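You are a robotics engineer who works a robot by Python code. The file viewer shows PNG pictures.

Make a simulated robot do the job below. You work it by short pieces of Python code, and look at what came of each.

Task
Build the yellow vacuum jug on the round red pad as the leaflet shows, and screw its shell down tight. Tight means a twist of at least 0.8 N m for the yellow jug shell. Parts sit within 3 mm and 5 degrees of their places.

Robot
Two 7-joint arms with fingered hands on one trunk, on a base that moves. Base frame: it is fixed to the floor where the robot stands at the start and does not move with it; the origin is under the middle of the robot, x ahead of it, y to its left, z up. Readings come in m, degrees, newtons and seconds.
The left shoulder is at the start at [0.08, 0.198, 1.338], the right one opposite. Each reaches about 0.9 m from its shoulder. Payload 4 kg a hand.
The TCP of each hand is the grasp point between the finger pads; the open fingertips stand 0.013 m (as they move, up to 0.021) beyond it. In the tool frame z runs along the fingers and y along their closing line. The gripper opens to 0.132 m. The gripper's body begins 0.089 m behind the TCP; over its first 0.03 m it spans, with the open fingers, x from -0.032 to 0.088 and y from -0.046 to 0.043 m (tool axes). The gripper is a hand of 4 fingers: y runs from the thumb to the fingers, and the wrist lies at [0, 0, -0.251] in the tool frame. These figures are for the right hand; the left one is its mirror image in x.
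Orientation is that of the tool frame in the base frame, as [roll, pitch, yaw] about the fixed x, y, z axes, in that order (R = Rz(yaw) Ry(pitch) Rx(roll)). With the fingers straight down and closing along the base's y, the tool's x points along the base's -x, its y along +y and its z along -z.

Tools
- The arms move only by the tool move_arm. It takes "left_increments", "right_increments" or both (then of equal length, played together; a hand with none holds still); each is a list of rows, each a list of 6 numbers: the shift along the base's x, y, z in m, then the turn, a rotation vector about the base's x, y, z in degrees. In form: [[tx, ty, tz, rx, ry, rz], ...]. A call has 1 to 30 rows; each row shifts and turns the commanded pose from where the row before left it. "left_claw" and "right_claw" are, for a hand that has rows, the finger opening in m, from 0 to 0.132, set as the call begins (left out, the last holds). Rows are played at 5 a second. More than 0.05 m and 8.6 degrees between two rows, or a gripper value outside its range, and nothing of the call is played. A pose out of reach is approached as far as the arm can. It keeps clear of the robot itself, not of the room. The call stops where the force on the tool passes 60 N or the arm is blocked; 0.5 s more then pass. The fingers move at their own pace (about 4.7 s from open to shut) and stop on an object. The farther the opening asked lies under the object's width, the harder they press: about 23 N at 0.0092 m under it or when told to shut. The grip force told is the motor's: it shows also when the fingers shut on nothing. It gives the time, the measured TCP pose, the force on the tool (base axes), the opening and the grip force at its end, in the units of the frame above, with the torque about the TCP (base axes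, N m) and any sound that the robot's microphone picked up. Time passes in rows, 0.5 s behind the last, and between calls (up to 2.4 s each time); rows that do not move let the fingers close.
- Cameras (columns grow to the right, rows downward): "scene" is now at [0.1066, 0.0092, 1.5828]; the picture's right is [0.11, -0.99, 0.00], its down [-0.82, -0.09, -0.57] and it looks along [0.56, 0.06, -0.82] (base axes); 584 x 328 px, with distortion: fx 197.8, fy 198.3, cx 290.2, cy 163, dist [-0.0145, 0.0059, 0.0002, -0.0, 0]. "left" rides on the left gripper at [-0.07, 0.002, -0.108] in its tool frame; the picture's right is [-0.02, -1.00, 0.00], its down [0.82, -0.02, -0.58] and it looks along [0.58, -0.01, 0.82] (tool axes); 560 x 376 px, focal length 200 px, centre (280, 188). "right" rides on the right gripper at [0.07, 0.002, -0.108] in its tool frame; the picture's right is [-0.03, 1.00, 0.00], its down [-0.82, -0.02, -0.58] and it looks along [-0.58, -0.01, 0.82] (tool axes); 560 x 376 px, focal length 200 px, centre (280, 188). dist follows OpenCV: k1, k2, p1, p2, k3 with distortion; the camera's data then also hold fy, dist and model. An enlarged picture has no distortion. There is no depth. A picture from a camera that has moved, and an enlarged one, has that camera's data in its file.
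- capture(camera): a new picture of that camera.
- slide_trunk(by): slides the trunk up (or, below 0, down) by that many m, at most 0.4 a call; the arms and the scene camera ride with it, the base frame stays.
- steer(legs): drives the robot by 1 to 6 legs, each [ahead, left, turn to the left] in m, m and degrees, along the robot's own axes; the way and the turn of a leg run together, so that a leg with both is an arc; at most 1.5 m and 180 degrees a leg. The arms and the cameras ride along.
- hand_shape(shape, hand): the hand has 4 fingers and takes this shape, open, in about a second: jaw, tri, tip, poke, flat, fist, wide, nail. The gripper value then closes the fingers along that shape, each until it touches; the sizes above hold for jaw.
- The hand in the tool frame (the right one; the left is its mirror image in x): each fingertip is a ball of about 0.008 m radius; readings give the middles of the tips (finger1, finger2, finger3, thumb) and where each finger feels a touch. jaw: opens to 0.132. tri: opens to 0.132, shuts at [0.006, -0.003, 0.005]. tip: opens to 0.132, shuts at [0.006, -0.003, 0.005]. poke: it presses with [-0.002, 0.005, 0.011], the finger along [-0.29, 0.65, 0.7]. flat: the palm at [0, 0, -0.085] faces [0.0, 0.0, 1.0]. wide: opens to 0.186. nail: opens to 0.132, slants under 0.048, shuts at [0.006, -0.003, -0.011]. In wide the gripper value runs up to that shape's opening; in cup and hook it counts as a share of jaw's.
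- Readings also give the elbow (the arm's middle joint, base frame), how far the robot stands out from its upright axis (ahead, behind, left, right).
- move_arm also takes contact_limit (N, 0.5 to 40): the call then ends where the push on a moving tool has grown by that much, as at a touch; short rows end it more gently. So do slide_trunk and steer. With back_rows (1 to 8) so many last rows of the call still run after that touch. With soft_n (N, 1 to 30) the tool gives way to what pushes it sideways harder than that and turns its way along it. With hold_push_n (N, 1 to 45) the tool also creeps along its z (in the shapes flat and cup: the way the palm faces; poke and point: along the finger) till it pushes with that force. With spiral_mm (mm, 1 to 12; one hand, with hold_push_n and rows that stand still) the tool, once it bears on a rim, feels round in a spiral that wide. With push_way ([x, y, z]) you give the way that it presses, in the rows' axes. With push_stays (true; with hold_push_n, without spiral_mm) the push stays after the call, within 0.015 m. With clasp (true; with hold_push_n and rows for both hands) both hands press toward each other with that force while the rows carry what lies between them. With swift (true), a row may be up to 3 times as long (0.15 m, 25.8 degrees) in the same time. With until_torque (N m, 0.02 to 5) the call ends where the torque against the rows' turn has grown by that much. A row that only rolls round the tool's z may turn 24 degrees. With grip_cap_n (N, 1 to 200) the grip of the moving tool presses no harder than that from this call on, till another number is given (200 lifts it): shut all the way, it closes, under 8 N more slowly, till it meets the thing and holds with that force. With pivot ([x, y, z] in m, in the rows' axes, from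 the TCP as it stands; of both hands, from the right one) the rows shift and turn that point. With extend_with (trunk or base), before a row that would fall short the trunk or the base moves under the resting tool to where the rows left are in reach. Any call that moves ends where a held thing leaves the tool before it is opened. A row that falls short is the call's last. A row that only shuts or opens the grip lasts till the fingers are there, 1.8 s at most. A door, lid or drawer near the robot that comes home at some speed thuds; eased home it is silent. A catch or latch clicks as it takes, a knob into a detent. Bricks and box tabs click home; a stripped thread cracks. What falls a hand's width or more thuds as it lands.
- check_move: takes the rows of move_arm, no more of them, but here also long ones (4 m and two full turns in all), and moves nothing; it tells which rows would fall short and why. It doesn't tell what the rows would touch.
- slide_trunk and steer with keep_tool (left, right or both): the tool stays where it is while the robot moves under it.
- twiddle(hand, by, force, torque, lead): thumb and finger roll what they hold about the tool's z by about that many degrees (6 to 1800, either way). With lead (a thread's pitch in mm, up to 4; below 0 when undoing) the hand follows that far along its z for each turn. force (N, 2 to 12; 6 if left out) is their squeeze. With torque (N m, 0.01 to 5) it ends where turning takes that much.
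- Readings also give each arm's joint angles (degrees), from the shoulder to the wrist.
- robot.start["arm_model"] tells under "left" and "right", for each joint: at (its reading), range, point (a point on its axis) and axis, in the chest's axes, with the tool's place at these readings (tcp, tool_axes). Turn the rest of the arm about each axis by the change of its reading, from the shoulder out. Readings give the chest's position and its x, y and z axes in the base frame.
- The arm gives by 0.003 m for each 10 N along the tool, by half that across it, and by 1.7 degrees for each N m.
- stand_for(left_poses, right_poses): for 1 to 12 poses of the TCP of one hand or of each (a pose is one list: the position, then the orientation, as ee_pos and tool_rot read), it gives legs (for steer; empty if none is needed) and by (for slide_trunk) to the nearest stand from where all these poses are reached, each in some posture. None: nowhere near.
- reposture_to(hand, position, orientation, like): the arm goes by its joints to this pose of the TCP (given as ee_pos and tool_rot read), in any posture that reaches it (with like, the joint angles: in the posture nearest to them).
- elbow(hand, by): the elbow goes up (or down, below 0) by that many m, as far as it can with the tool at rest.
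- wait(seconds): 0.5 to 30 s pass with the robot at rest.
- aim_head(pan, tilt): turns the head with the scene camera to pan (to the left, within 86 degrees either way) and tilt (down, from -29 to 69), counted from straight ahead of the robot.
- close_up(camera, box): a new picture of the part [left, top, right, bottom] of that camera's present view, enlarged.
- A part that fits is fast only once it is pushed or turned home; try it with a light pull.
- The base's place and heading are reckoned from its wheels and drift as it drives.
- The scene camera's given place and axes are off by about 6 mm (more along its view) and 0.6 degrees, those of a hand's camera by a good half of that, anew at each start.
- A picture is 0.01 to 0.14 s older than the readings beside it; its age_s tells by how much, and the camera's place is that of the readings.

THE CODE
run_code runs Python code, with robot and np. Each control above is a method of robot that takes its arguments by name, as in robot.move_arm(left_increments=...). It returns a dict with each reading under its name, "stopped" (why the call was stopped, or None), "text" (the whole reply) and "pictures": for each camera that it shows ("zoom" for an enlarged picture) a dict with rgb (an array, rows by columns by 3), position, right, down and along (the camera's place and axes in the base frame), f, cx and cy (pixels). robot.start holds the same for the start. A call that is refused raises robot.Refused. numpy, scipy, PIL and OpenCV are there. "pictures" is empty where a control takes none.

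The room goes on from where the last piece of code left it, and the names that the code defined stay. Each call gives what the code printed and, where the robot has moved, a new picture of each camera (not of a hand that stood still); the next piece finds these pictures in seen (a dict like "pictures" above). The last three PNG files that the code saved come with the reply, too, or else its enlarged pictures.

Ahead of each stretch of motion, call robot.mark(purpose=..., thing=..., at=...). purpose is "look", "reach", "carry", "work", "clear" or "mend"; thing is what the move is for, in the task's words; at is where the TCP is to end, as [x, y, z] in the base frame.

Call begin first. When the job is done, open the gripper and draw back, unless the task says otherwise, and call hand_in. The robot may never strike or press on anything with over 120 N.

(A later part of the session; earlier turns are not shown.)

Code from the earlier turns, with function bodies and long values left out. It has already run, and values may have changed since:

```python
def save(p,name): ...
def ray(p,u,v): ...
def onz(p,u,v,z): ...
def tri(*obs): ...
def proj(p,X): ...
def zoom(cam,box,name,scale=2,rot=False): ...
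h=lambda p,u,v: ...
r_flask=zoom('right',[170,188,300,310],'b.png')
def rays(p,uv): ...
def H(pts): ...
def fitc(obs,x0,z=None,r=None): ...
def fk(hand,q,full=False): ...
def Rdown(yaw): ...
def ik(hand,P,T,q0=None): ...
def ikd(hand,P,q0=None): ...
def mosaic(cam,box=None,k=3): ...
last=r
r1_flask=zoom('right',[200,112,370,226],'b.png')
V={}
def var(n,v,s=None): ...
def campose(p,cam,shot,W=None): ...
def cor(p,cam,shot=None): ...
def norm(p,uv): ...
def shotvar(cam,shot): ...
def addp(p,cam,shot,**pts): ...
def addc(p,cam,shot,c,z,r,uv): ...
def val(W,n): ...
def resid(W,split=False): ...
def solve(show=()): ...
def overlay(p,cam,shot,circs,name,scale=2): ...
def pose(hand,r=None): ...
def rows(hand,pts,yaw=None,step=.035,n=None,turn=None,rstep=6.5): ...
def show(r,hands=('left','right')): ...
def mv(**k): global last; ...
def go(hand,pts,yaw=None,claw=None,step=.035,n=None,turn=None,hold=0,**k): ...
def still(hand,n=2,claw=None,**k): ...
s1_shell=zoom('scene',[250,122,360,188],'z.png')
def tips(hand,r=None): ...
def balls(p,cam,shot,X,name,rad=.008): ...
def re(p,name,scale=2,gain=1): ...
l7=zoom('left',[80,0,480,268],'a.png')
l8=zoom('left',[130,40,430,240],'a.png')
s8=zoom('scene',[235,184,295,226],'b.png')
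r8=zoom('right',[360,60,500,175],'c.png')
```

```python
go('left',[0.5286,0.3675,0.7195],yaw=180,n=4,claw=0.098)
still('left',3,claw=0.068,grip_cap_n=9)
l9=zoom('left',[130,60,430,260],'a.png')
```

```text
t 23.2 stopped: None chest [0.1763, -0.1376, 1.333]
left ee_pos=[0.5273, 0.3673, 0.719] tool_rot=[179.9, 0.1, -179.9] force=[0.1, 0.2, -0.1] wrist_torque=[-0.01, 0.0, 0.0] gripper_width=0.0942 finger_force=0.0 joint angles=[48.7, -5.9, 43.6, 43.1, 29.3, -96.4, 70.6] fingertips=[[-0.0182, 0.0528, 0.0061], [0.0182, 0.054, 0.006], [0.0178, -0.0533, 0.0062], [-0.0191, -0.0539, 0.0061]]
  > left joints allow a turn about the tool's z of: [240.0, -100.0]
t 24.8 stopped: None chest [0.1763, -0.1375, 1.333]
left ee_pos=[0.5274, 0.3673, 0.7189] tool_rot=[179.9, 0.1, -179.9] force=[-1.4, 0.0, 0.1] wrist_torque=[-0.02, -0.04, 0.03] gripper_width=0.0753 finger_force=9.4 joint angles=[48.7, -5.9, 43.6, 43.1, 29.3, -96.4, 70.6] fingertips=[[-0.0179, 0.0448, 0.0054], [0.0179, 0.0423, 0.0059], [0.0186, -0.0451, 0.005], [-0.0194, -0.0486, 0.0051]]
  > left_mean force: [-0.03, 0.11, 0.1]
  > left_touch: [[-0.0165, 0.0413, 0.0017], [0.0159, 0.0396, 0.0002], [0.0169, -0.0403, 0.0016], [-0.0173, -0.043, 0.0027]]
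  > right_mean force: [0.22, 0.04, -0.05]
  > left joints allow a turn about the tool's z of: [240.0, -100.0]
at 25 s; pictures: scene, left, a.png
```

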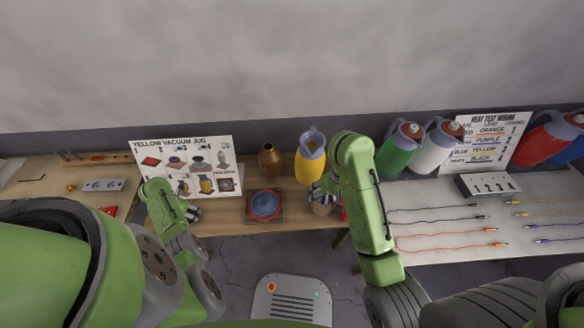

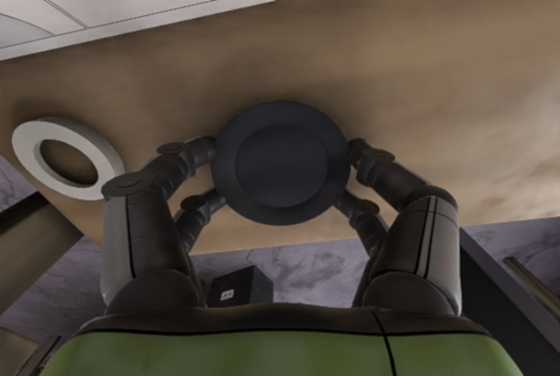

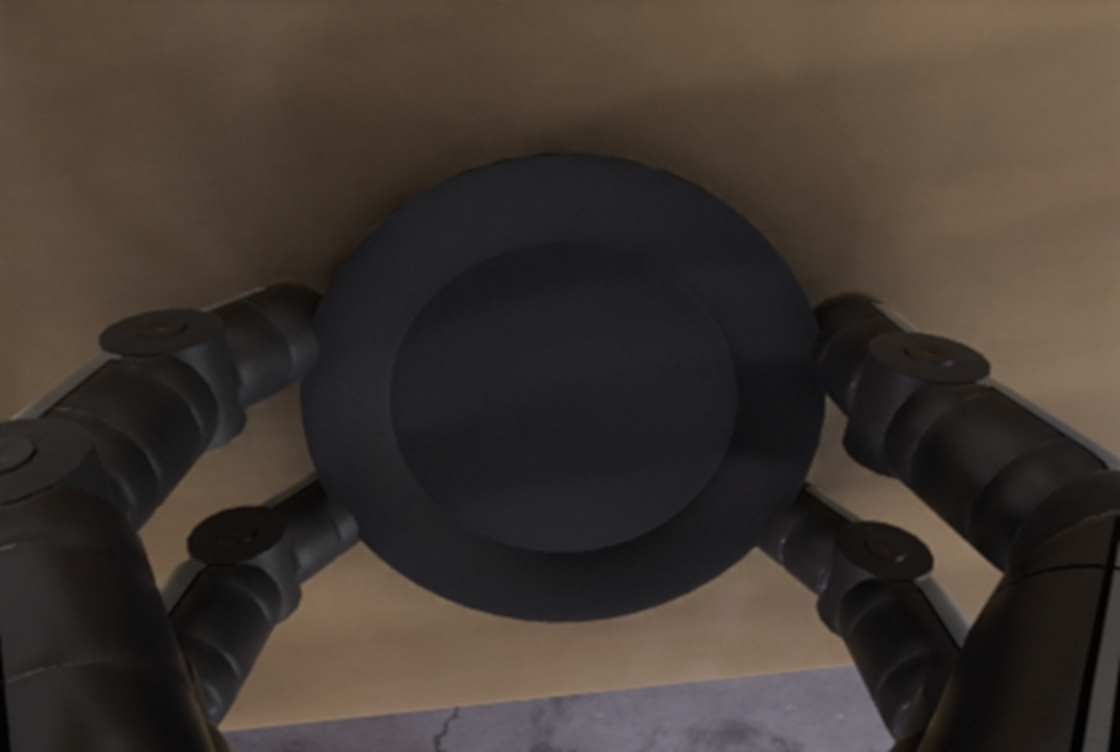

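```python
st9=last
q=cor(l9,'left',9)
cu_px=[(302,395),(340,268),(440,183),(563,154),(690,185),(788,272),(826,400),(785,520),(690,595),(563,622),(440,594),(345,518)]
cf_px=[(391,400),(438,290),(563,242),(690,293),(737,400),(690,505),(563,552),(438,503)]
b1=fitc([(q,H(cu_px))],[.53,.37,.72,.045],r=V['cu_r'][0]);b2=fitc([(q,H(cf_px))],[.53,.37,.71,.045],r=V['cf_r'][0]);print(b1,b2)
off=b1[0][:2]-pose('left')[0][:2];print(off)
T=V['base']-off
l9r=zoom('left',[0,108,140,202],'x.png')
robot.mark(purpose='carry',thing='black cushion',at=[T[0],T[1],0.762])
go('left',[[0.528,0.364,0.755],[0.55,0.29,0.79],[0.607,0.07,0.792],[T[0],T[1],0.774]],yaw=180,step=.035,hold=1)
l10=zoom('left',[80,0,480,268],'a.png')
r10=zoom('right',[360,60,500,175],'b.png')
s10=zoom('scene',[235,184,295,226],'c.png')
```

```text
(array([0.5286, 0.3659, 0.718 , 0.0449]), 0.0003846935807046253) (array([0.5283, 0.3661, 0.7112, 0.0313]), 0.00027959385839148584)
[ 0.0012 -0.0014]
t 27.6 stopped: None chest [0.1771, -0.1394, 1.3339]
left ee_pos=[0.6167, 0.0368, 0.7741] tool_rot=[179.7, 0.1, -179.9] force=[0.3, 0.1, -0.3] wrist_torque=[0.01, 0.02, 0.01] gripper_width=0.0753 finger_force=9.5 joint angles=[-3.7, -26.9, 66.3, 47.7, 33.0, -105.4, 127.1] fingertips=[[-0.0179, 0.0448, 0.0054], [0.0179, 0.0423, 0.0059], [0.0186, -0.0451, 0.005], [-0.0194, -0.0486, 0.0051]]
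  > left_touch: [[-0.0169, 0.0407, 0.0024], [0.0159, 0.0392, 0.0006], [0.0176, -0.0415, 0.002], [-0.017, -0.0428, 0.0025]]
  > left joints allow a turn about the tool's z of: [300.0, -50.0]
at 28 s; pictures: scene, left, a.png, b.png, c.png
```

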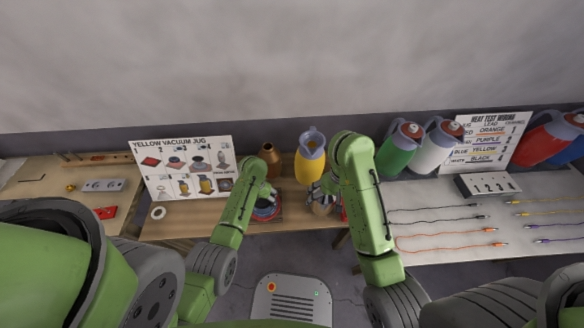

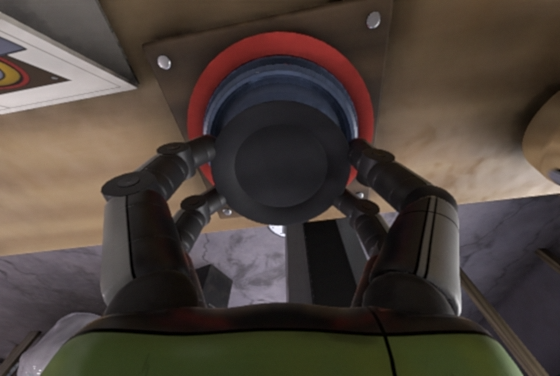

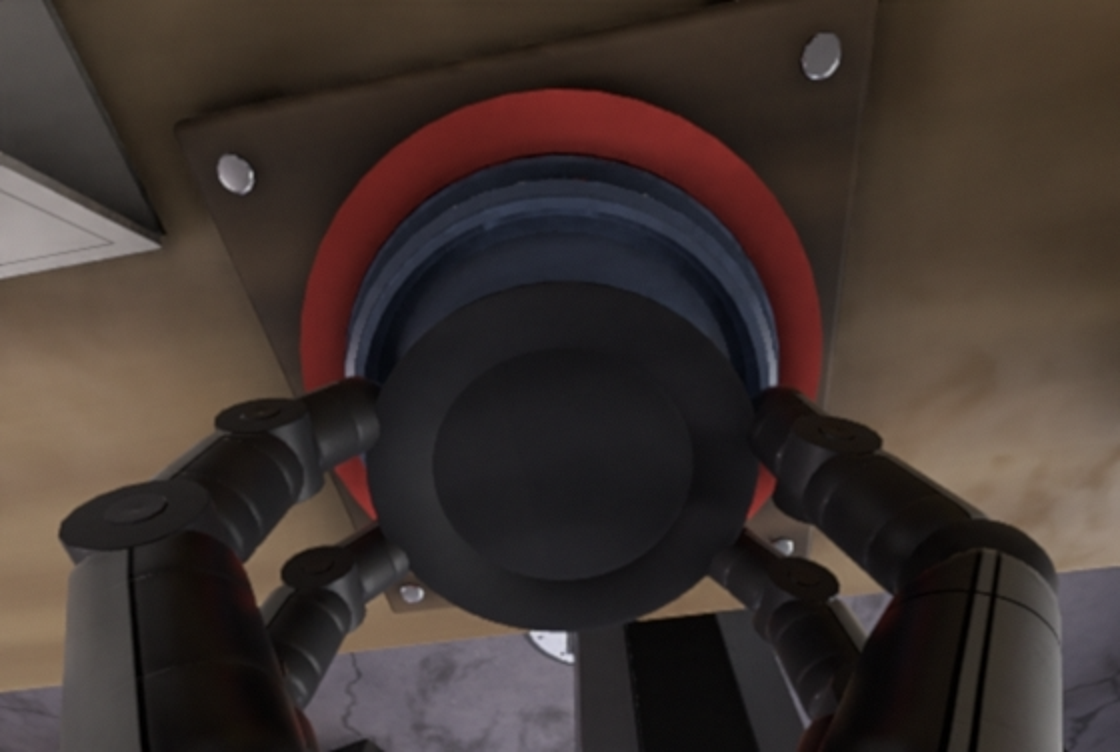

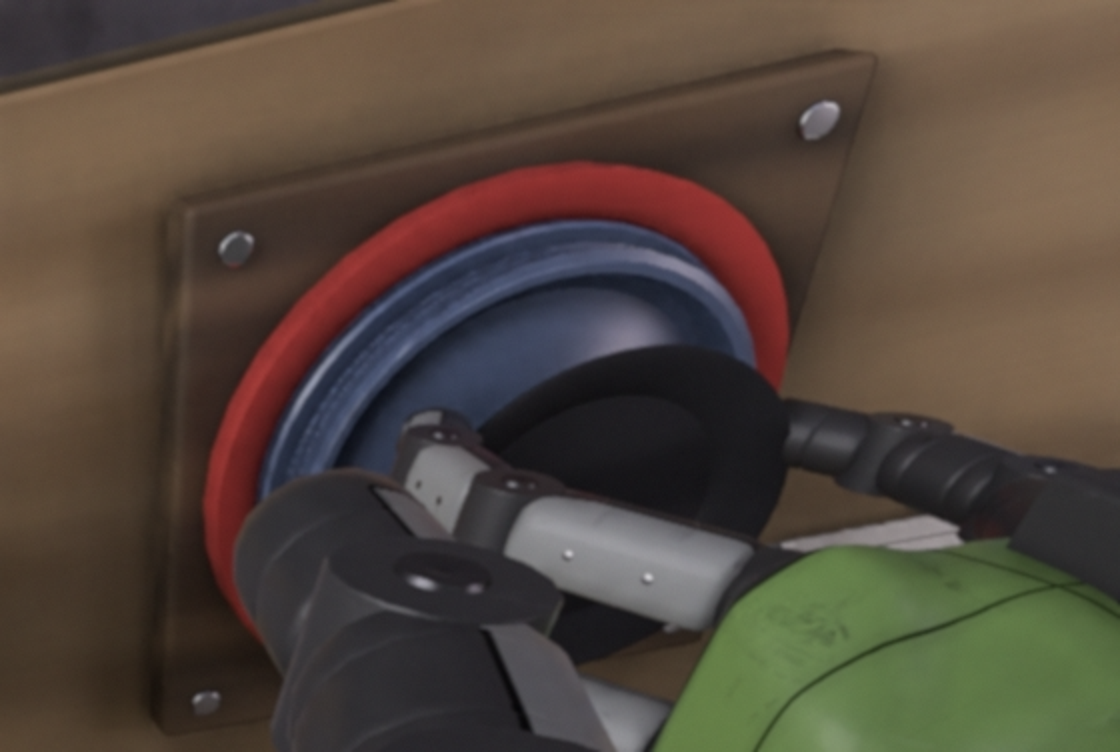

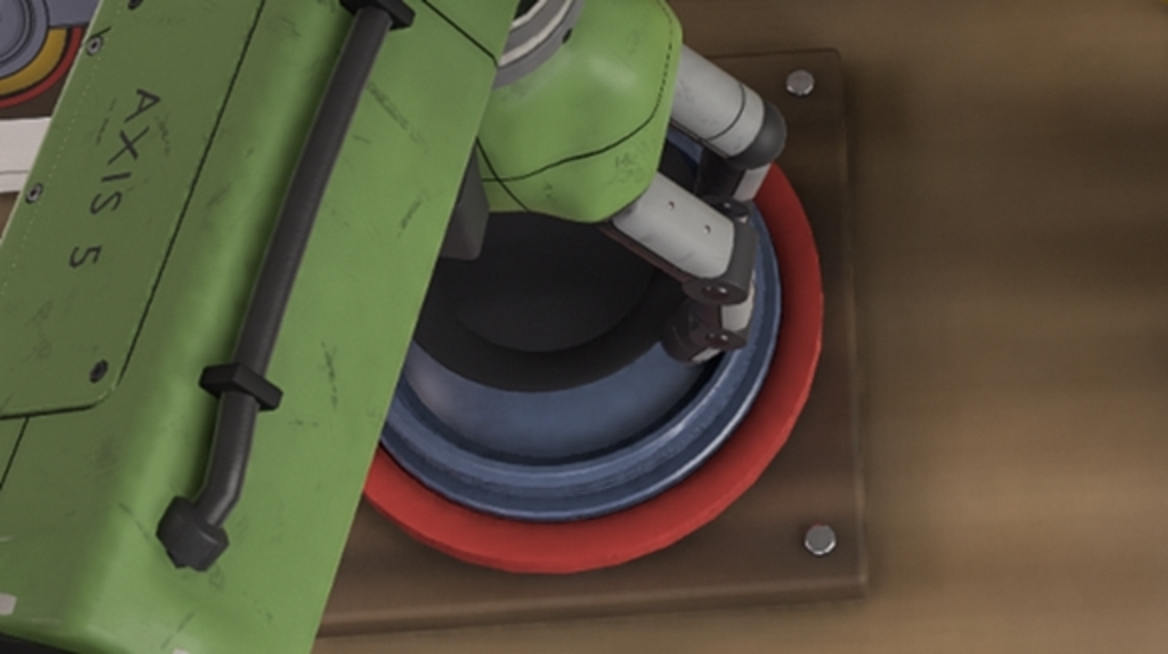

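```python
st10=last
addp(l10,'left',10,FL=(236,174),FR=(821,56),NL=(412,594))
addc(l10,'left',10,'pad','pad_z','pad_r',[(300,340),(335,212),(430,122),(562,88),(695,124),(790,220),(823,345)])
addc(l10,'left',10,'base','bf_z+dz5','bf_r',[(346,345),(385,250),(465,178),(562,153),(660,178),(740,252),(778,350)])
addp(r10,'right',10,NL=(820,120),NR=(237,248),FR=(206,702))
addp(s10,'scene',10,FR=(800,83),NR=(820,540))
var('cu10',[.618,.035],1);var('dz10',.057,.02)
addc(l10,'left',10,'cu10','cu_z+dz10','cu_r',[(367,460),(397,362),(470,303),(562,281),(655,303),(728,365),(759,465),(690,590),(562,631),(430,588)])
addc(l10,'left',10,'cu10','cf_z+dz10','cf_r',[(434,465),(470,382),(563,347),(657,384),(693,465),(657,545),(563,580),(470,544)])
addc(r10,'right',10,'cu10','cu_z+dz10','cu_r',[(490,422),(570,368),(680,346),(755,372),(788,445),(765,525),(600,657)])
addc(s10,'scene',10,'cu10','cu_z+dz10','cu_r',[(415,343),(470,380),(535,392),(600,378),(660,341)])
solve(['pad','base','cu10','dz10','cu_z','bb_z','dz5'])
```

```text
rms 0.9188322025272658
  big ('right', 0, ('pad', 'pad_z', 'pad_r')) [ 2.8 -3.1 -1.8  1.9  4.   0.6  0.3]
  big ('right', 1, ('base0', 'bb_z', 'bb_r')) [0.3 1.6 1.3 6.8 5.7 1.7]
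  big ('right', 0, ('cu0', 'cf_z', 'cf_r')) [ 3.8 -0.4  2.   1.4 -0.1  2.3]
  big ('right', 4, ('base4', 'bu_z+dz4', 'bu_r')) [ 1.2  3.8  3.3  0.9 -0.2  1.6]
pad [0.6195 0.0351] +- [0.0007 0.0003]
base [0.6195 0.0347] +- [0.0007 0.0004]
cu10 [0.6196 0.0344] +- [0.0007 0.0004]
dz10 [0.0569] +- [0.0006]
cu_z [0.7153] +- [0.0013]
bb_z [0.7265] +- [0.0013]
dz5 [0.0219] +- [0.0004]
at 28 s; pictures: none, as the robot has not moved
```

```python
mv(left_increments=[[-0.0003,0.0003,-0.004,0,0,0],[0,0,-0.004,0,0,0]]+[[0,0,-0.0015,0,0,0]]*9,contact_limit=4)
l11=zoom('left',[80,0,480,268],'a.png')
r11=zoom('right',[360,60,500,175],'b.png')
s11=zoom('scene',[235,184,295,226],'c.png')
```

```text
t 29.9 stopped: stopped in row 9 (left hand): the force on the tool changed by as much as was asked; the commanded pose now lies on the row's line, as far along as the tool got chest [0.1768, -0.1393, 1.3338]
left ee_pos=[0.6158, 0.037, 0.7594] tool_rot=[-180.0, 0.1, -179.9] force=[0.1, -0.6, 1.0] wrist_torque=[0.02, -0.01, -0.02] gripper_width=0.0745 finger_force=8.7 joint angles=[-3.6, -25.7, 64.1, 46.9, 32.0, -102.7, 125.6] fingertips=[[-0.0179, 0.0448, 0.0054], [0.0179, 0.0423, 0.0059], [0.0183, -0.0439, 0.0048], [-0.0194, -0.0486, 0.0051]]
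  > left_touch: [[-0.0172, 0.0412, 0.0003], [0.0164, 0.0392, -0.0004], [0.0166, -0.041, 0.0009], [-0.0158, -0.0427, 0.0017]]
  > left joints allow a turn about the tool's z of: [300.0, -50.0]
  > stopped in row 9 (left hand): the force on the tool changed by as much as was asked; the commanded pose now lies on the row's line, as far along as the tool got
at 30 s; pictures: scene, left, a.png, b.png, c.png
```

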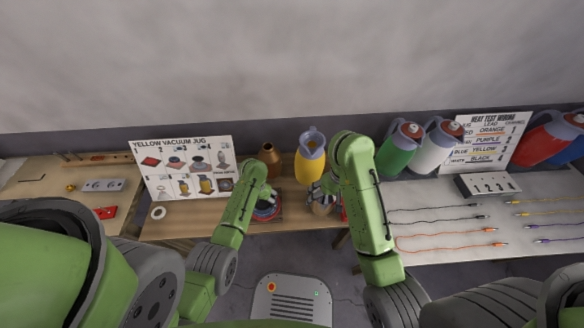

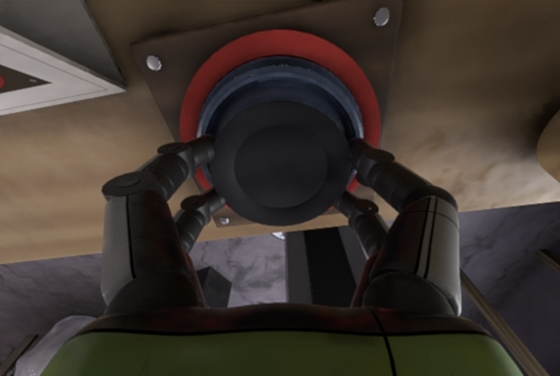

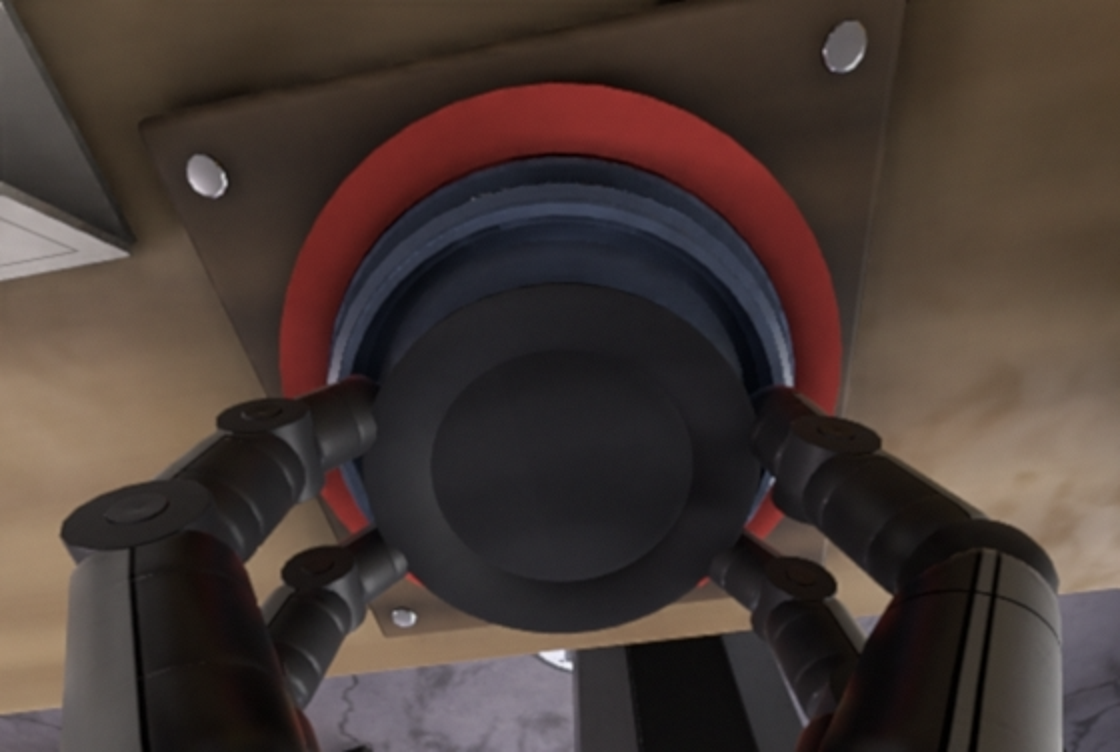

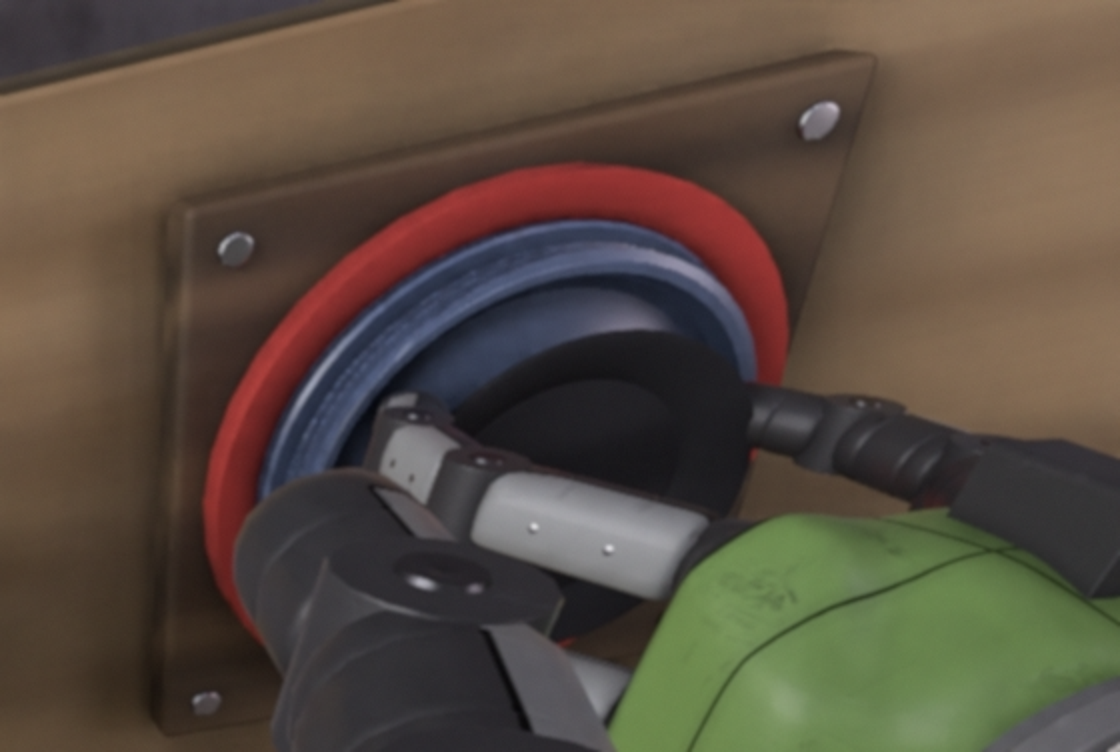

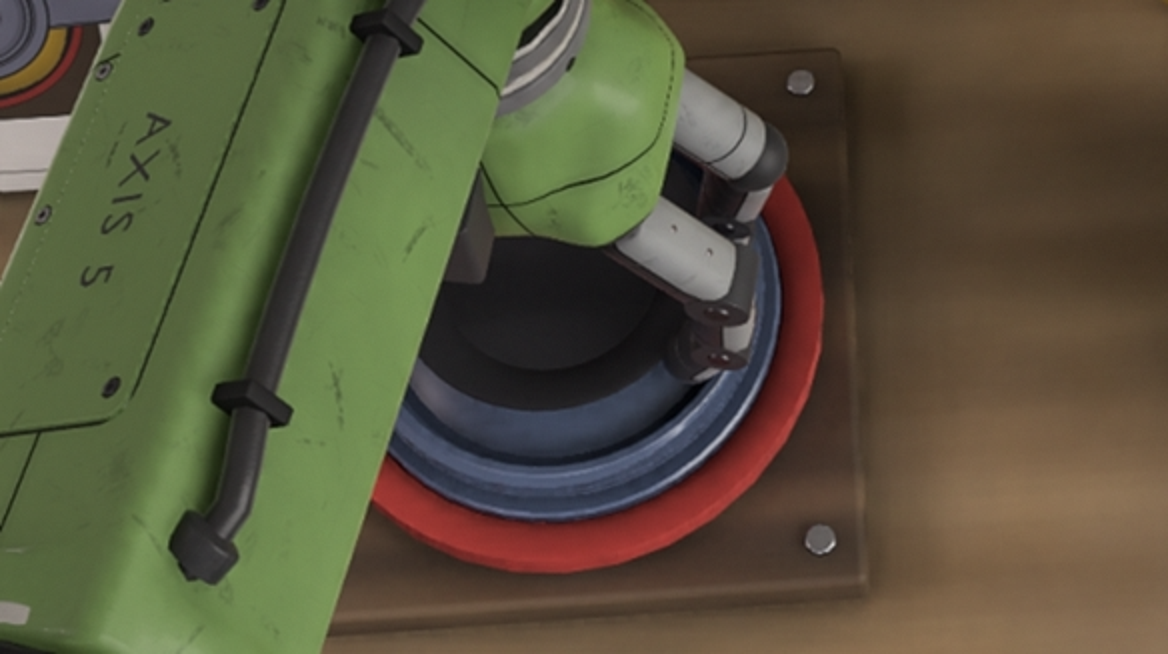

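```python
st11=last
var('fl0',[.648,-.228],1)
for n,v in dict(fm_z=.905,fm_r=.023,fi_r=.019).items(): var(n,v,.02)
addc(r1_flask,'right',1,'fl0','fm_z','fi_r',[(443,630),(470,570),(548,545),(620,572),(648,632),(620,687),(545,711),(470,686)])
addc(r_flask,'right',0,'fl0','fm_z','fi_r',[(304,588),(328,621),(385,636),(430,626),(446,602),(422,576),(365,563),(325,568)])
solve(['fl0','fm_z','fi_r'])
def prof(p,cam,shot,c,uv):
    q=cor(p,cam,shot);o,d=rays(q,H(uv));out=[]
    for di in d:
        t=((c-o[:2])@di[:2])/(di[:2]@di[:2]);X=o+t*di;out.append((X[2],np.linalg.norm(X[:2]-c)))
    return np.array(out)
c=V['fl0'];zm=V['fm_z'][0]
PF=[(0,.0225),(-.004,.024),(-.012,.026),(-.018,.027),(-.065,.05),(-.075,.052),(-.185,.052)]
overlay(r_flask,'right',0,[(c[0],c[1],zm+a,b) for a,b in PF],'a.png')
overlay(r1_flask,'right',1,[(c[0],c[1],zm+a,b) for a,b in PF],'b.png')
re(s1_shell,'c.png')
```

```text
rms 0.9173778465817924
  big ('right', 0, ('pad', 'pad_z', 'pad_r')) [ 2.8 -3.1 -1.9  1.9  4.   0.5  0.3]
  big ('right', 1, ('base0', 'bb_z', 'bb_r')) [0.3 1.6 1.3 6.8 5.7 1.7]
  big ('right', 0, ('cu0', 'cf_z', 'cf_r')) [ 3.8 -0.4  2.   1.4 -0.1  2.3]
  big ('right', 4, ('base4', 'bu_z+dz4', 'bu_r')) [ 1.2  3.8  3.3  0.9 -0.2  1.6]
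fl0 [ 0.6459 -0.2255] +- [0.0012 0.0005]
fm_z [0.9121] +- [0.0016]
fi_r [0.0197] +- [0.0002]
at 30 s; pictures: a.png, b.png, c.png
```

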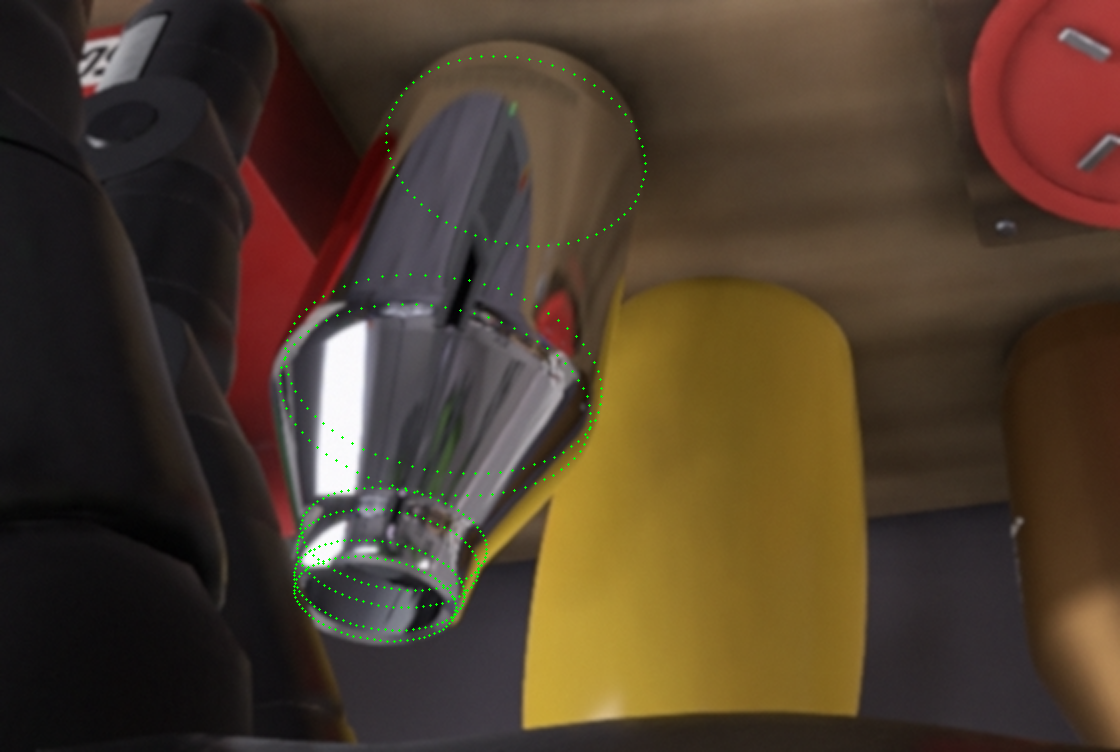

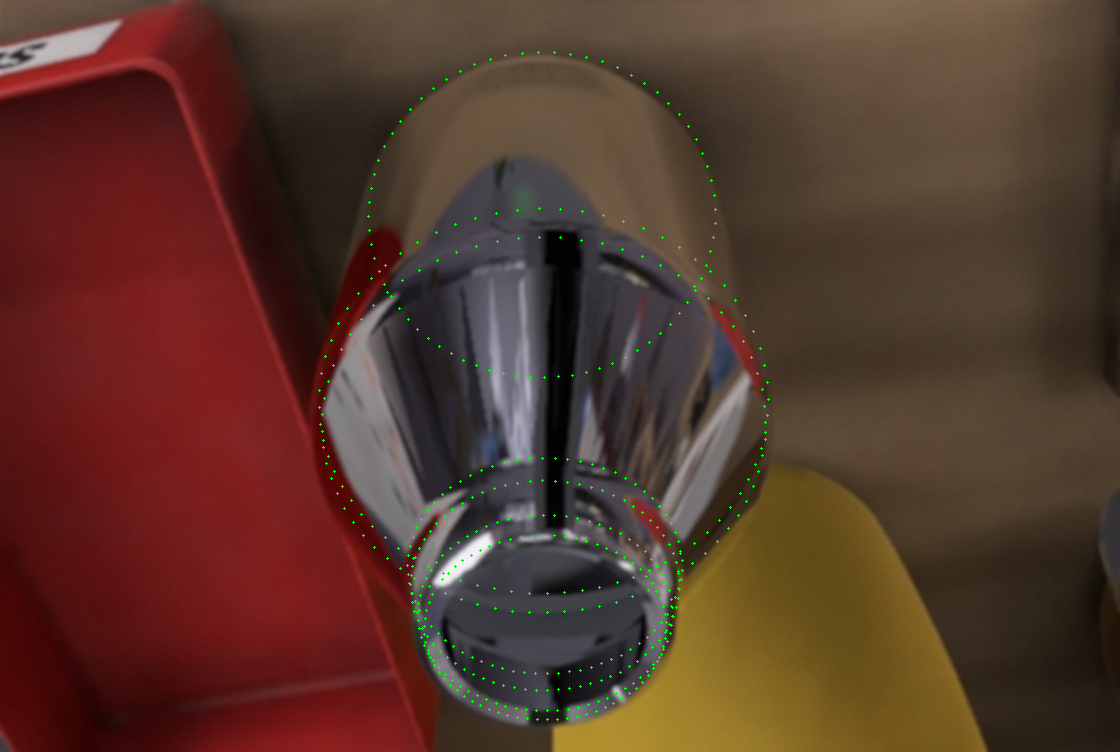

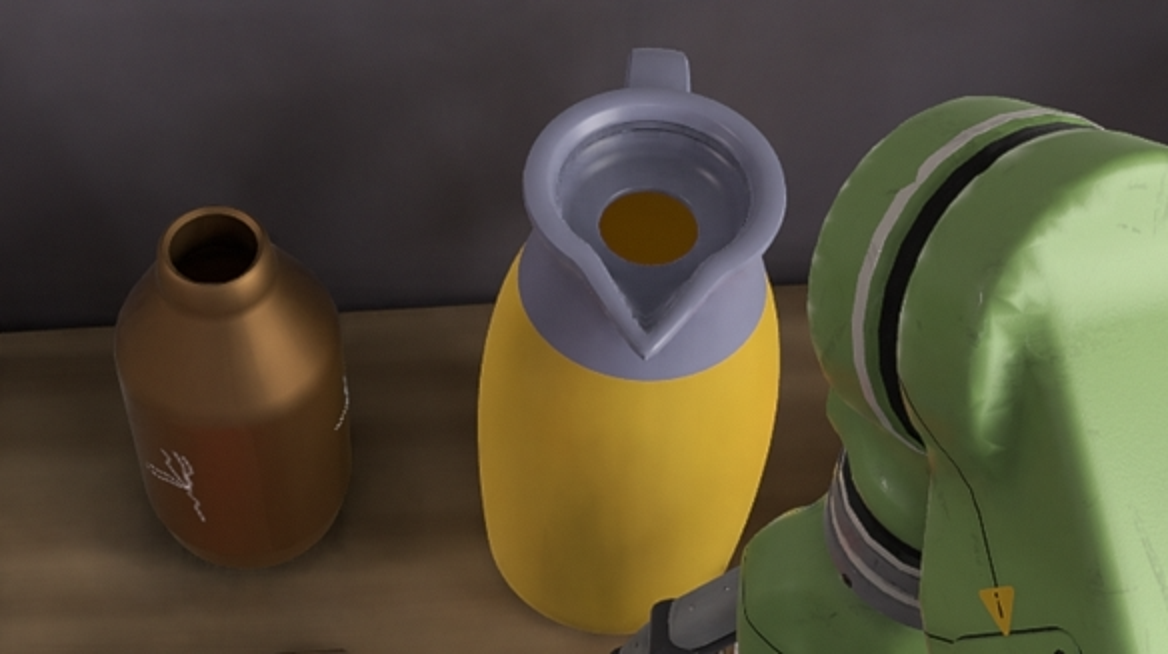

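```python
robot.mark(purpose='clear',thing='black cushion',at=[0.616,0.04,0.80])
still('left',2,claw=0.096)
Lr=rows('left',[[0.615,0.04,0.795],[0.585,0.13,0.82],[0.527,0.42,0.795],[0.5256,0.5113,0.745]],yaw=180,n=15)
Rr=rows('right',[[0.62,-0.226,0.975],[0.6459,-0.2255,0.925]],yaw=180,n=15)
ck=robot.check_move(left_increments=Lr+[[0,0,-.03,0,0,0]],right_increments=Rr+[[0,0,-.08,0,0,0]]);print(ck['text'])
```

```text
t 31.5 stopped: None chest [0.1767, -0.1393, 1.3339]
left ee_pos=[0.6158, 0.037, 0.7593] tool_rot=[179.9, 0.1, -179.9] force=[-0.1, 0.1, -0.7] wrist_torque=[0.0, 0.02, -0.01] gripper_width=0.094 finger_force=0.2 joint angles=[-3.6, -25.7, 64.1, 46.8, 31.9, -102.7, 125.7] fingertips=[[-0.0178, 0.0559, 0.005], [0.0177, 0.0559, 0.005], [0.017, -0.0564, 0.0045], [-0.017, -0.0561, 0.0047]]
  > left_mean force: [-0.1, -0.12, 0.1]
  > right_mean force: [0.17, -0.09, 0.07]
  > left joints allow a turn about the tool's z of: [300.0, -50.0]
every row is in reach
left fingertips at the last pose, as now bent (base frame): [[0.545, 0.567, 0.71], [0.509, 0.568, 0.71], [0.508, 0.456, 0.711], [0.544, 0.455, 0.71]]
right fingertips at the last pose, as now bent (base frame): [[0.627, -0.151, 0.84], [0.663, -0.151, 0.84], [0.664, -0.299, 0.841], [0.628, -0.299, 0.841]]
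at 32 s; pictures: scene, left
```

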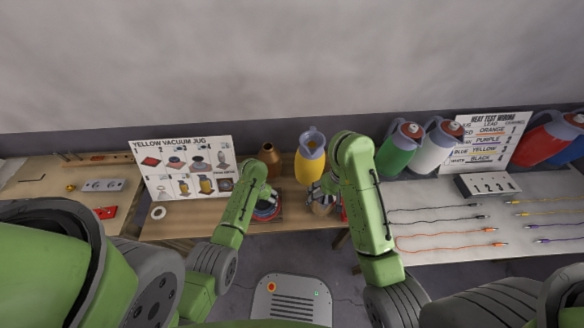

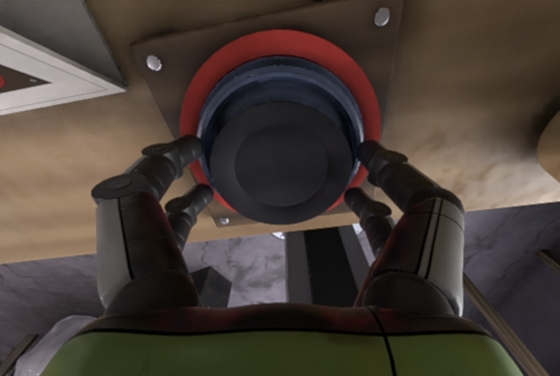

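```python
l12=zoom('left',[80,0,480,268],'x.png');st12=last
robot.mark(purpose='reach',thing='silver flask (right hand) and white ring (left hand)',at=[0.646,-0.2255,0.84])
mv(left_increments=Lr+[[0]*6],right_increments=Rr+[[0]*6])
r13=zoom('right',[130,10,430,210],'a.png')
s13=zoom('scene',[235,184,295,226],'b.png')
l13=zoom('left',[190,80,370,200],'c.png')
```

```text
t 35.9 stopped: None chest [0.1787, -0.1402, 1.3335]
left ee_pos=[0.5253, 0.5074, 0.7415] tool_rot=[179.1, -0.7, 180.0] force=[4.1, -19.5, 0.6] wrist_torque=[0.83, 0.22, 0.1] gripper_width=0.0938 finger_force=0.0 joint angles=[58.7, 30.1, 22.8, 20.4, 24.4, -86.6, 56.8] fingertips=[[-0.0178, 0.0559, 0.005], [0.0182, 0.052, 0.0064], [0.017, -0.0564, 0.0045], [-0.017, -0.0561, 0.0047]]
right ee_pos=[0.6459, -0.2245, 0.9257] tool_rot=[179.8, -0.1, -180.0] force=[-0.8, 0.0, 0.1] wrist_torque=[-0.01, 0.0, 0.01] gripper_width=0.1318 finger_force=0.1 joint angles=[-16.2, -17.5, 71.4, 57.3, 122.6, 144.4, 48.8] fingertips=[[0.0181, 0.0738, 0.0059], [-0.0174, 0.0738, 0.0047], [-0.0183, -0.0737, 0.0049], [0.0189, -0.0738, 0.0053]]
  > left_touch: [-, [0.0197, 0.068, -0.0495], -, -]
  > left joints allow a turn about the tool's z of: [230.0, -120.0]
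  > right joints allow a turn about the tool's z of: [140.0, -230.0]
at 36 s; pictures: scene, right, left, a.png, b.png, c.png
```

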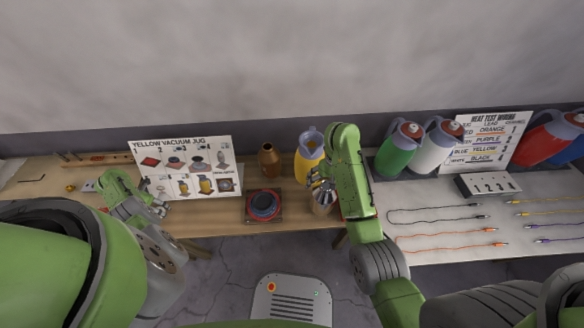

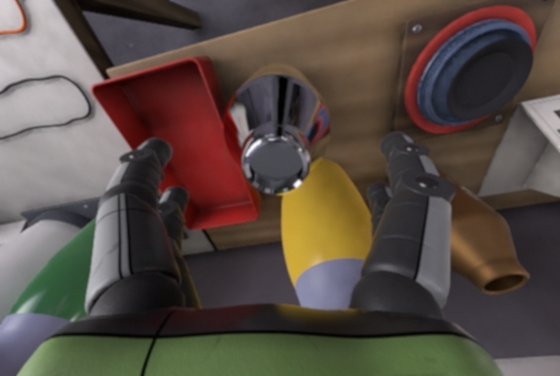

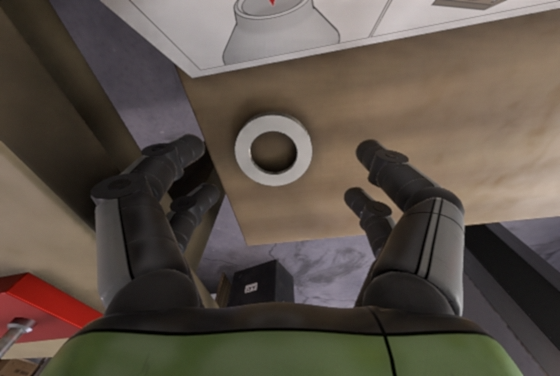

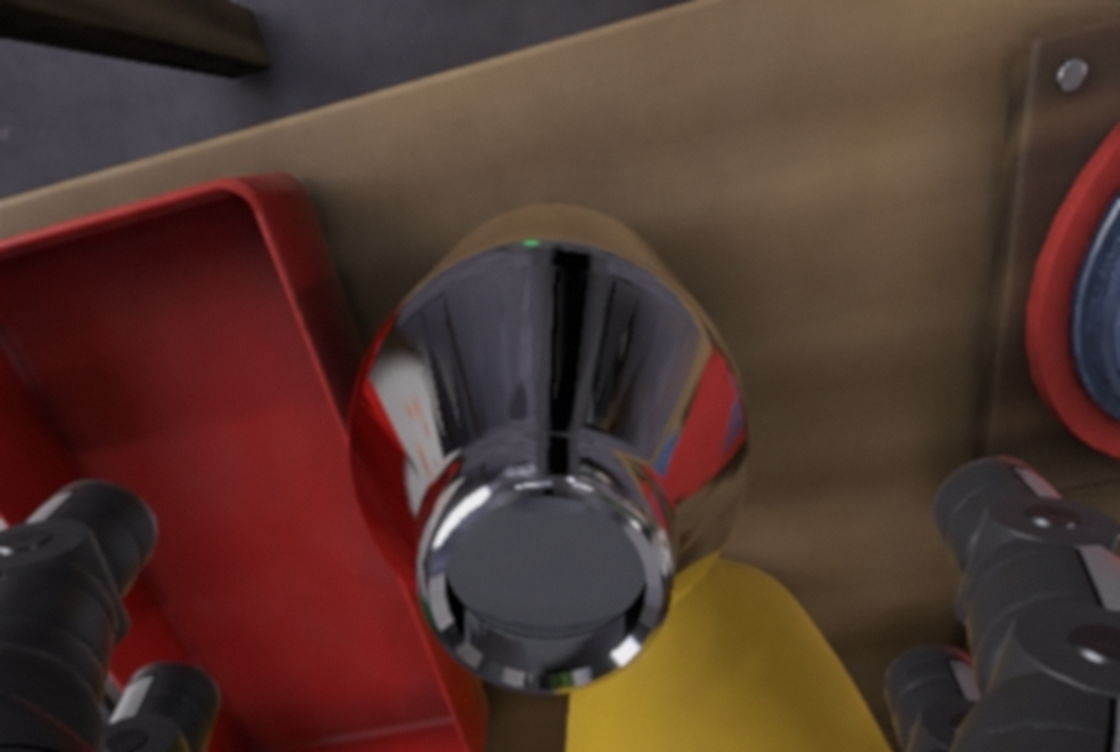

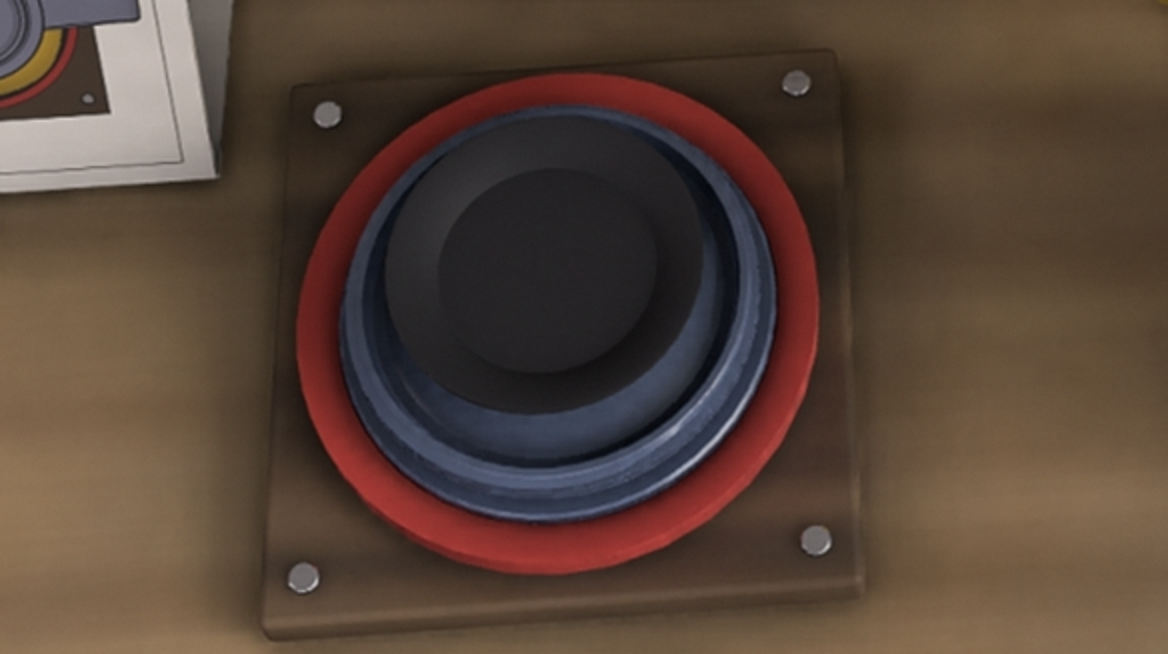

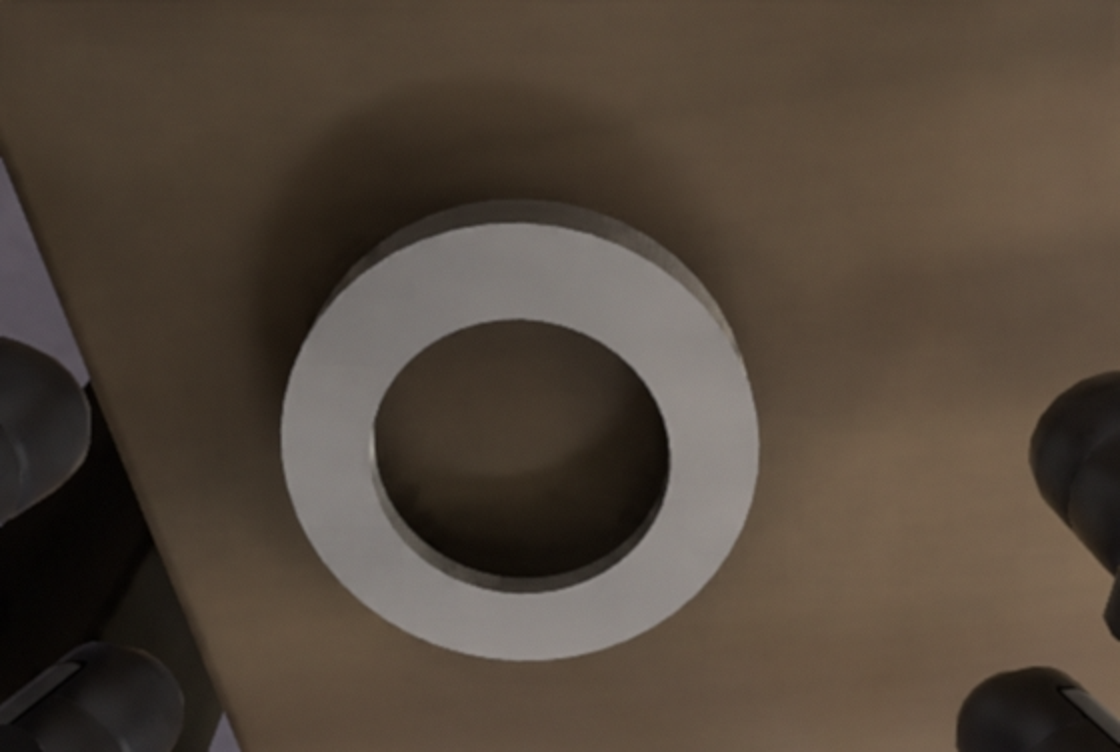

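```python
st13=last
l13w=robot.capture(camera='left')['pictures']['left']
r13p=zoom('right',[380,0,560,140],'y.png')
robot.mark(purpose='mend',thing='white ring',at=[0.5256,0.505,0.75])
R_=[[0.001,-0.009,0.001,0,0,0],[0.001,-0.009,0.002,0,0,-3]]+[[0,0,0,0,0,-7.6]]*6+[[-0.0005,0.003,0,0,0,-7.6]]*4+[[0]*6]
mv(left_increments=R_,left_claw=0.076)
l14=zoom('left',[130,40,430,240],'a.png')
s14=zoom('scene',[110,175,190,228],'b.png')
re(r13p,'c.png')
```

```text
t 39.6 stopped: None chest [0.1772, -0.1364, 1.3302]
left ee_pos=[0.527, 0.5049, 0.7477] tool_rot=[-179.9, -0.1, 100.9] force=[0.1, 0.0, 0.2] wrist_torque=[-0.01, -0.02, 0.04] gripper_width=0.0757 finger_force=0.2 joint angles=[58.5, 27.9, 21.9, 28.0, 27.5, -92.7, -20.0] fingertips=[[-0.0189, 0.0469, 0.0049], [0.0185, 0.0459, 0.0049], [0.0179, -0.0451, 0.0049], [-0.0181, -0.0464, 0.0057]]
  > left joints allow a turn about the tool's z of: [150.0, -190.0]
at 40 s; pictures: scene, left, a.png, b.png, c.png
```

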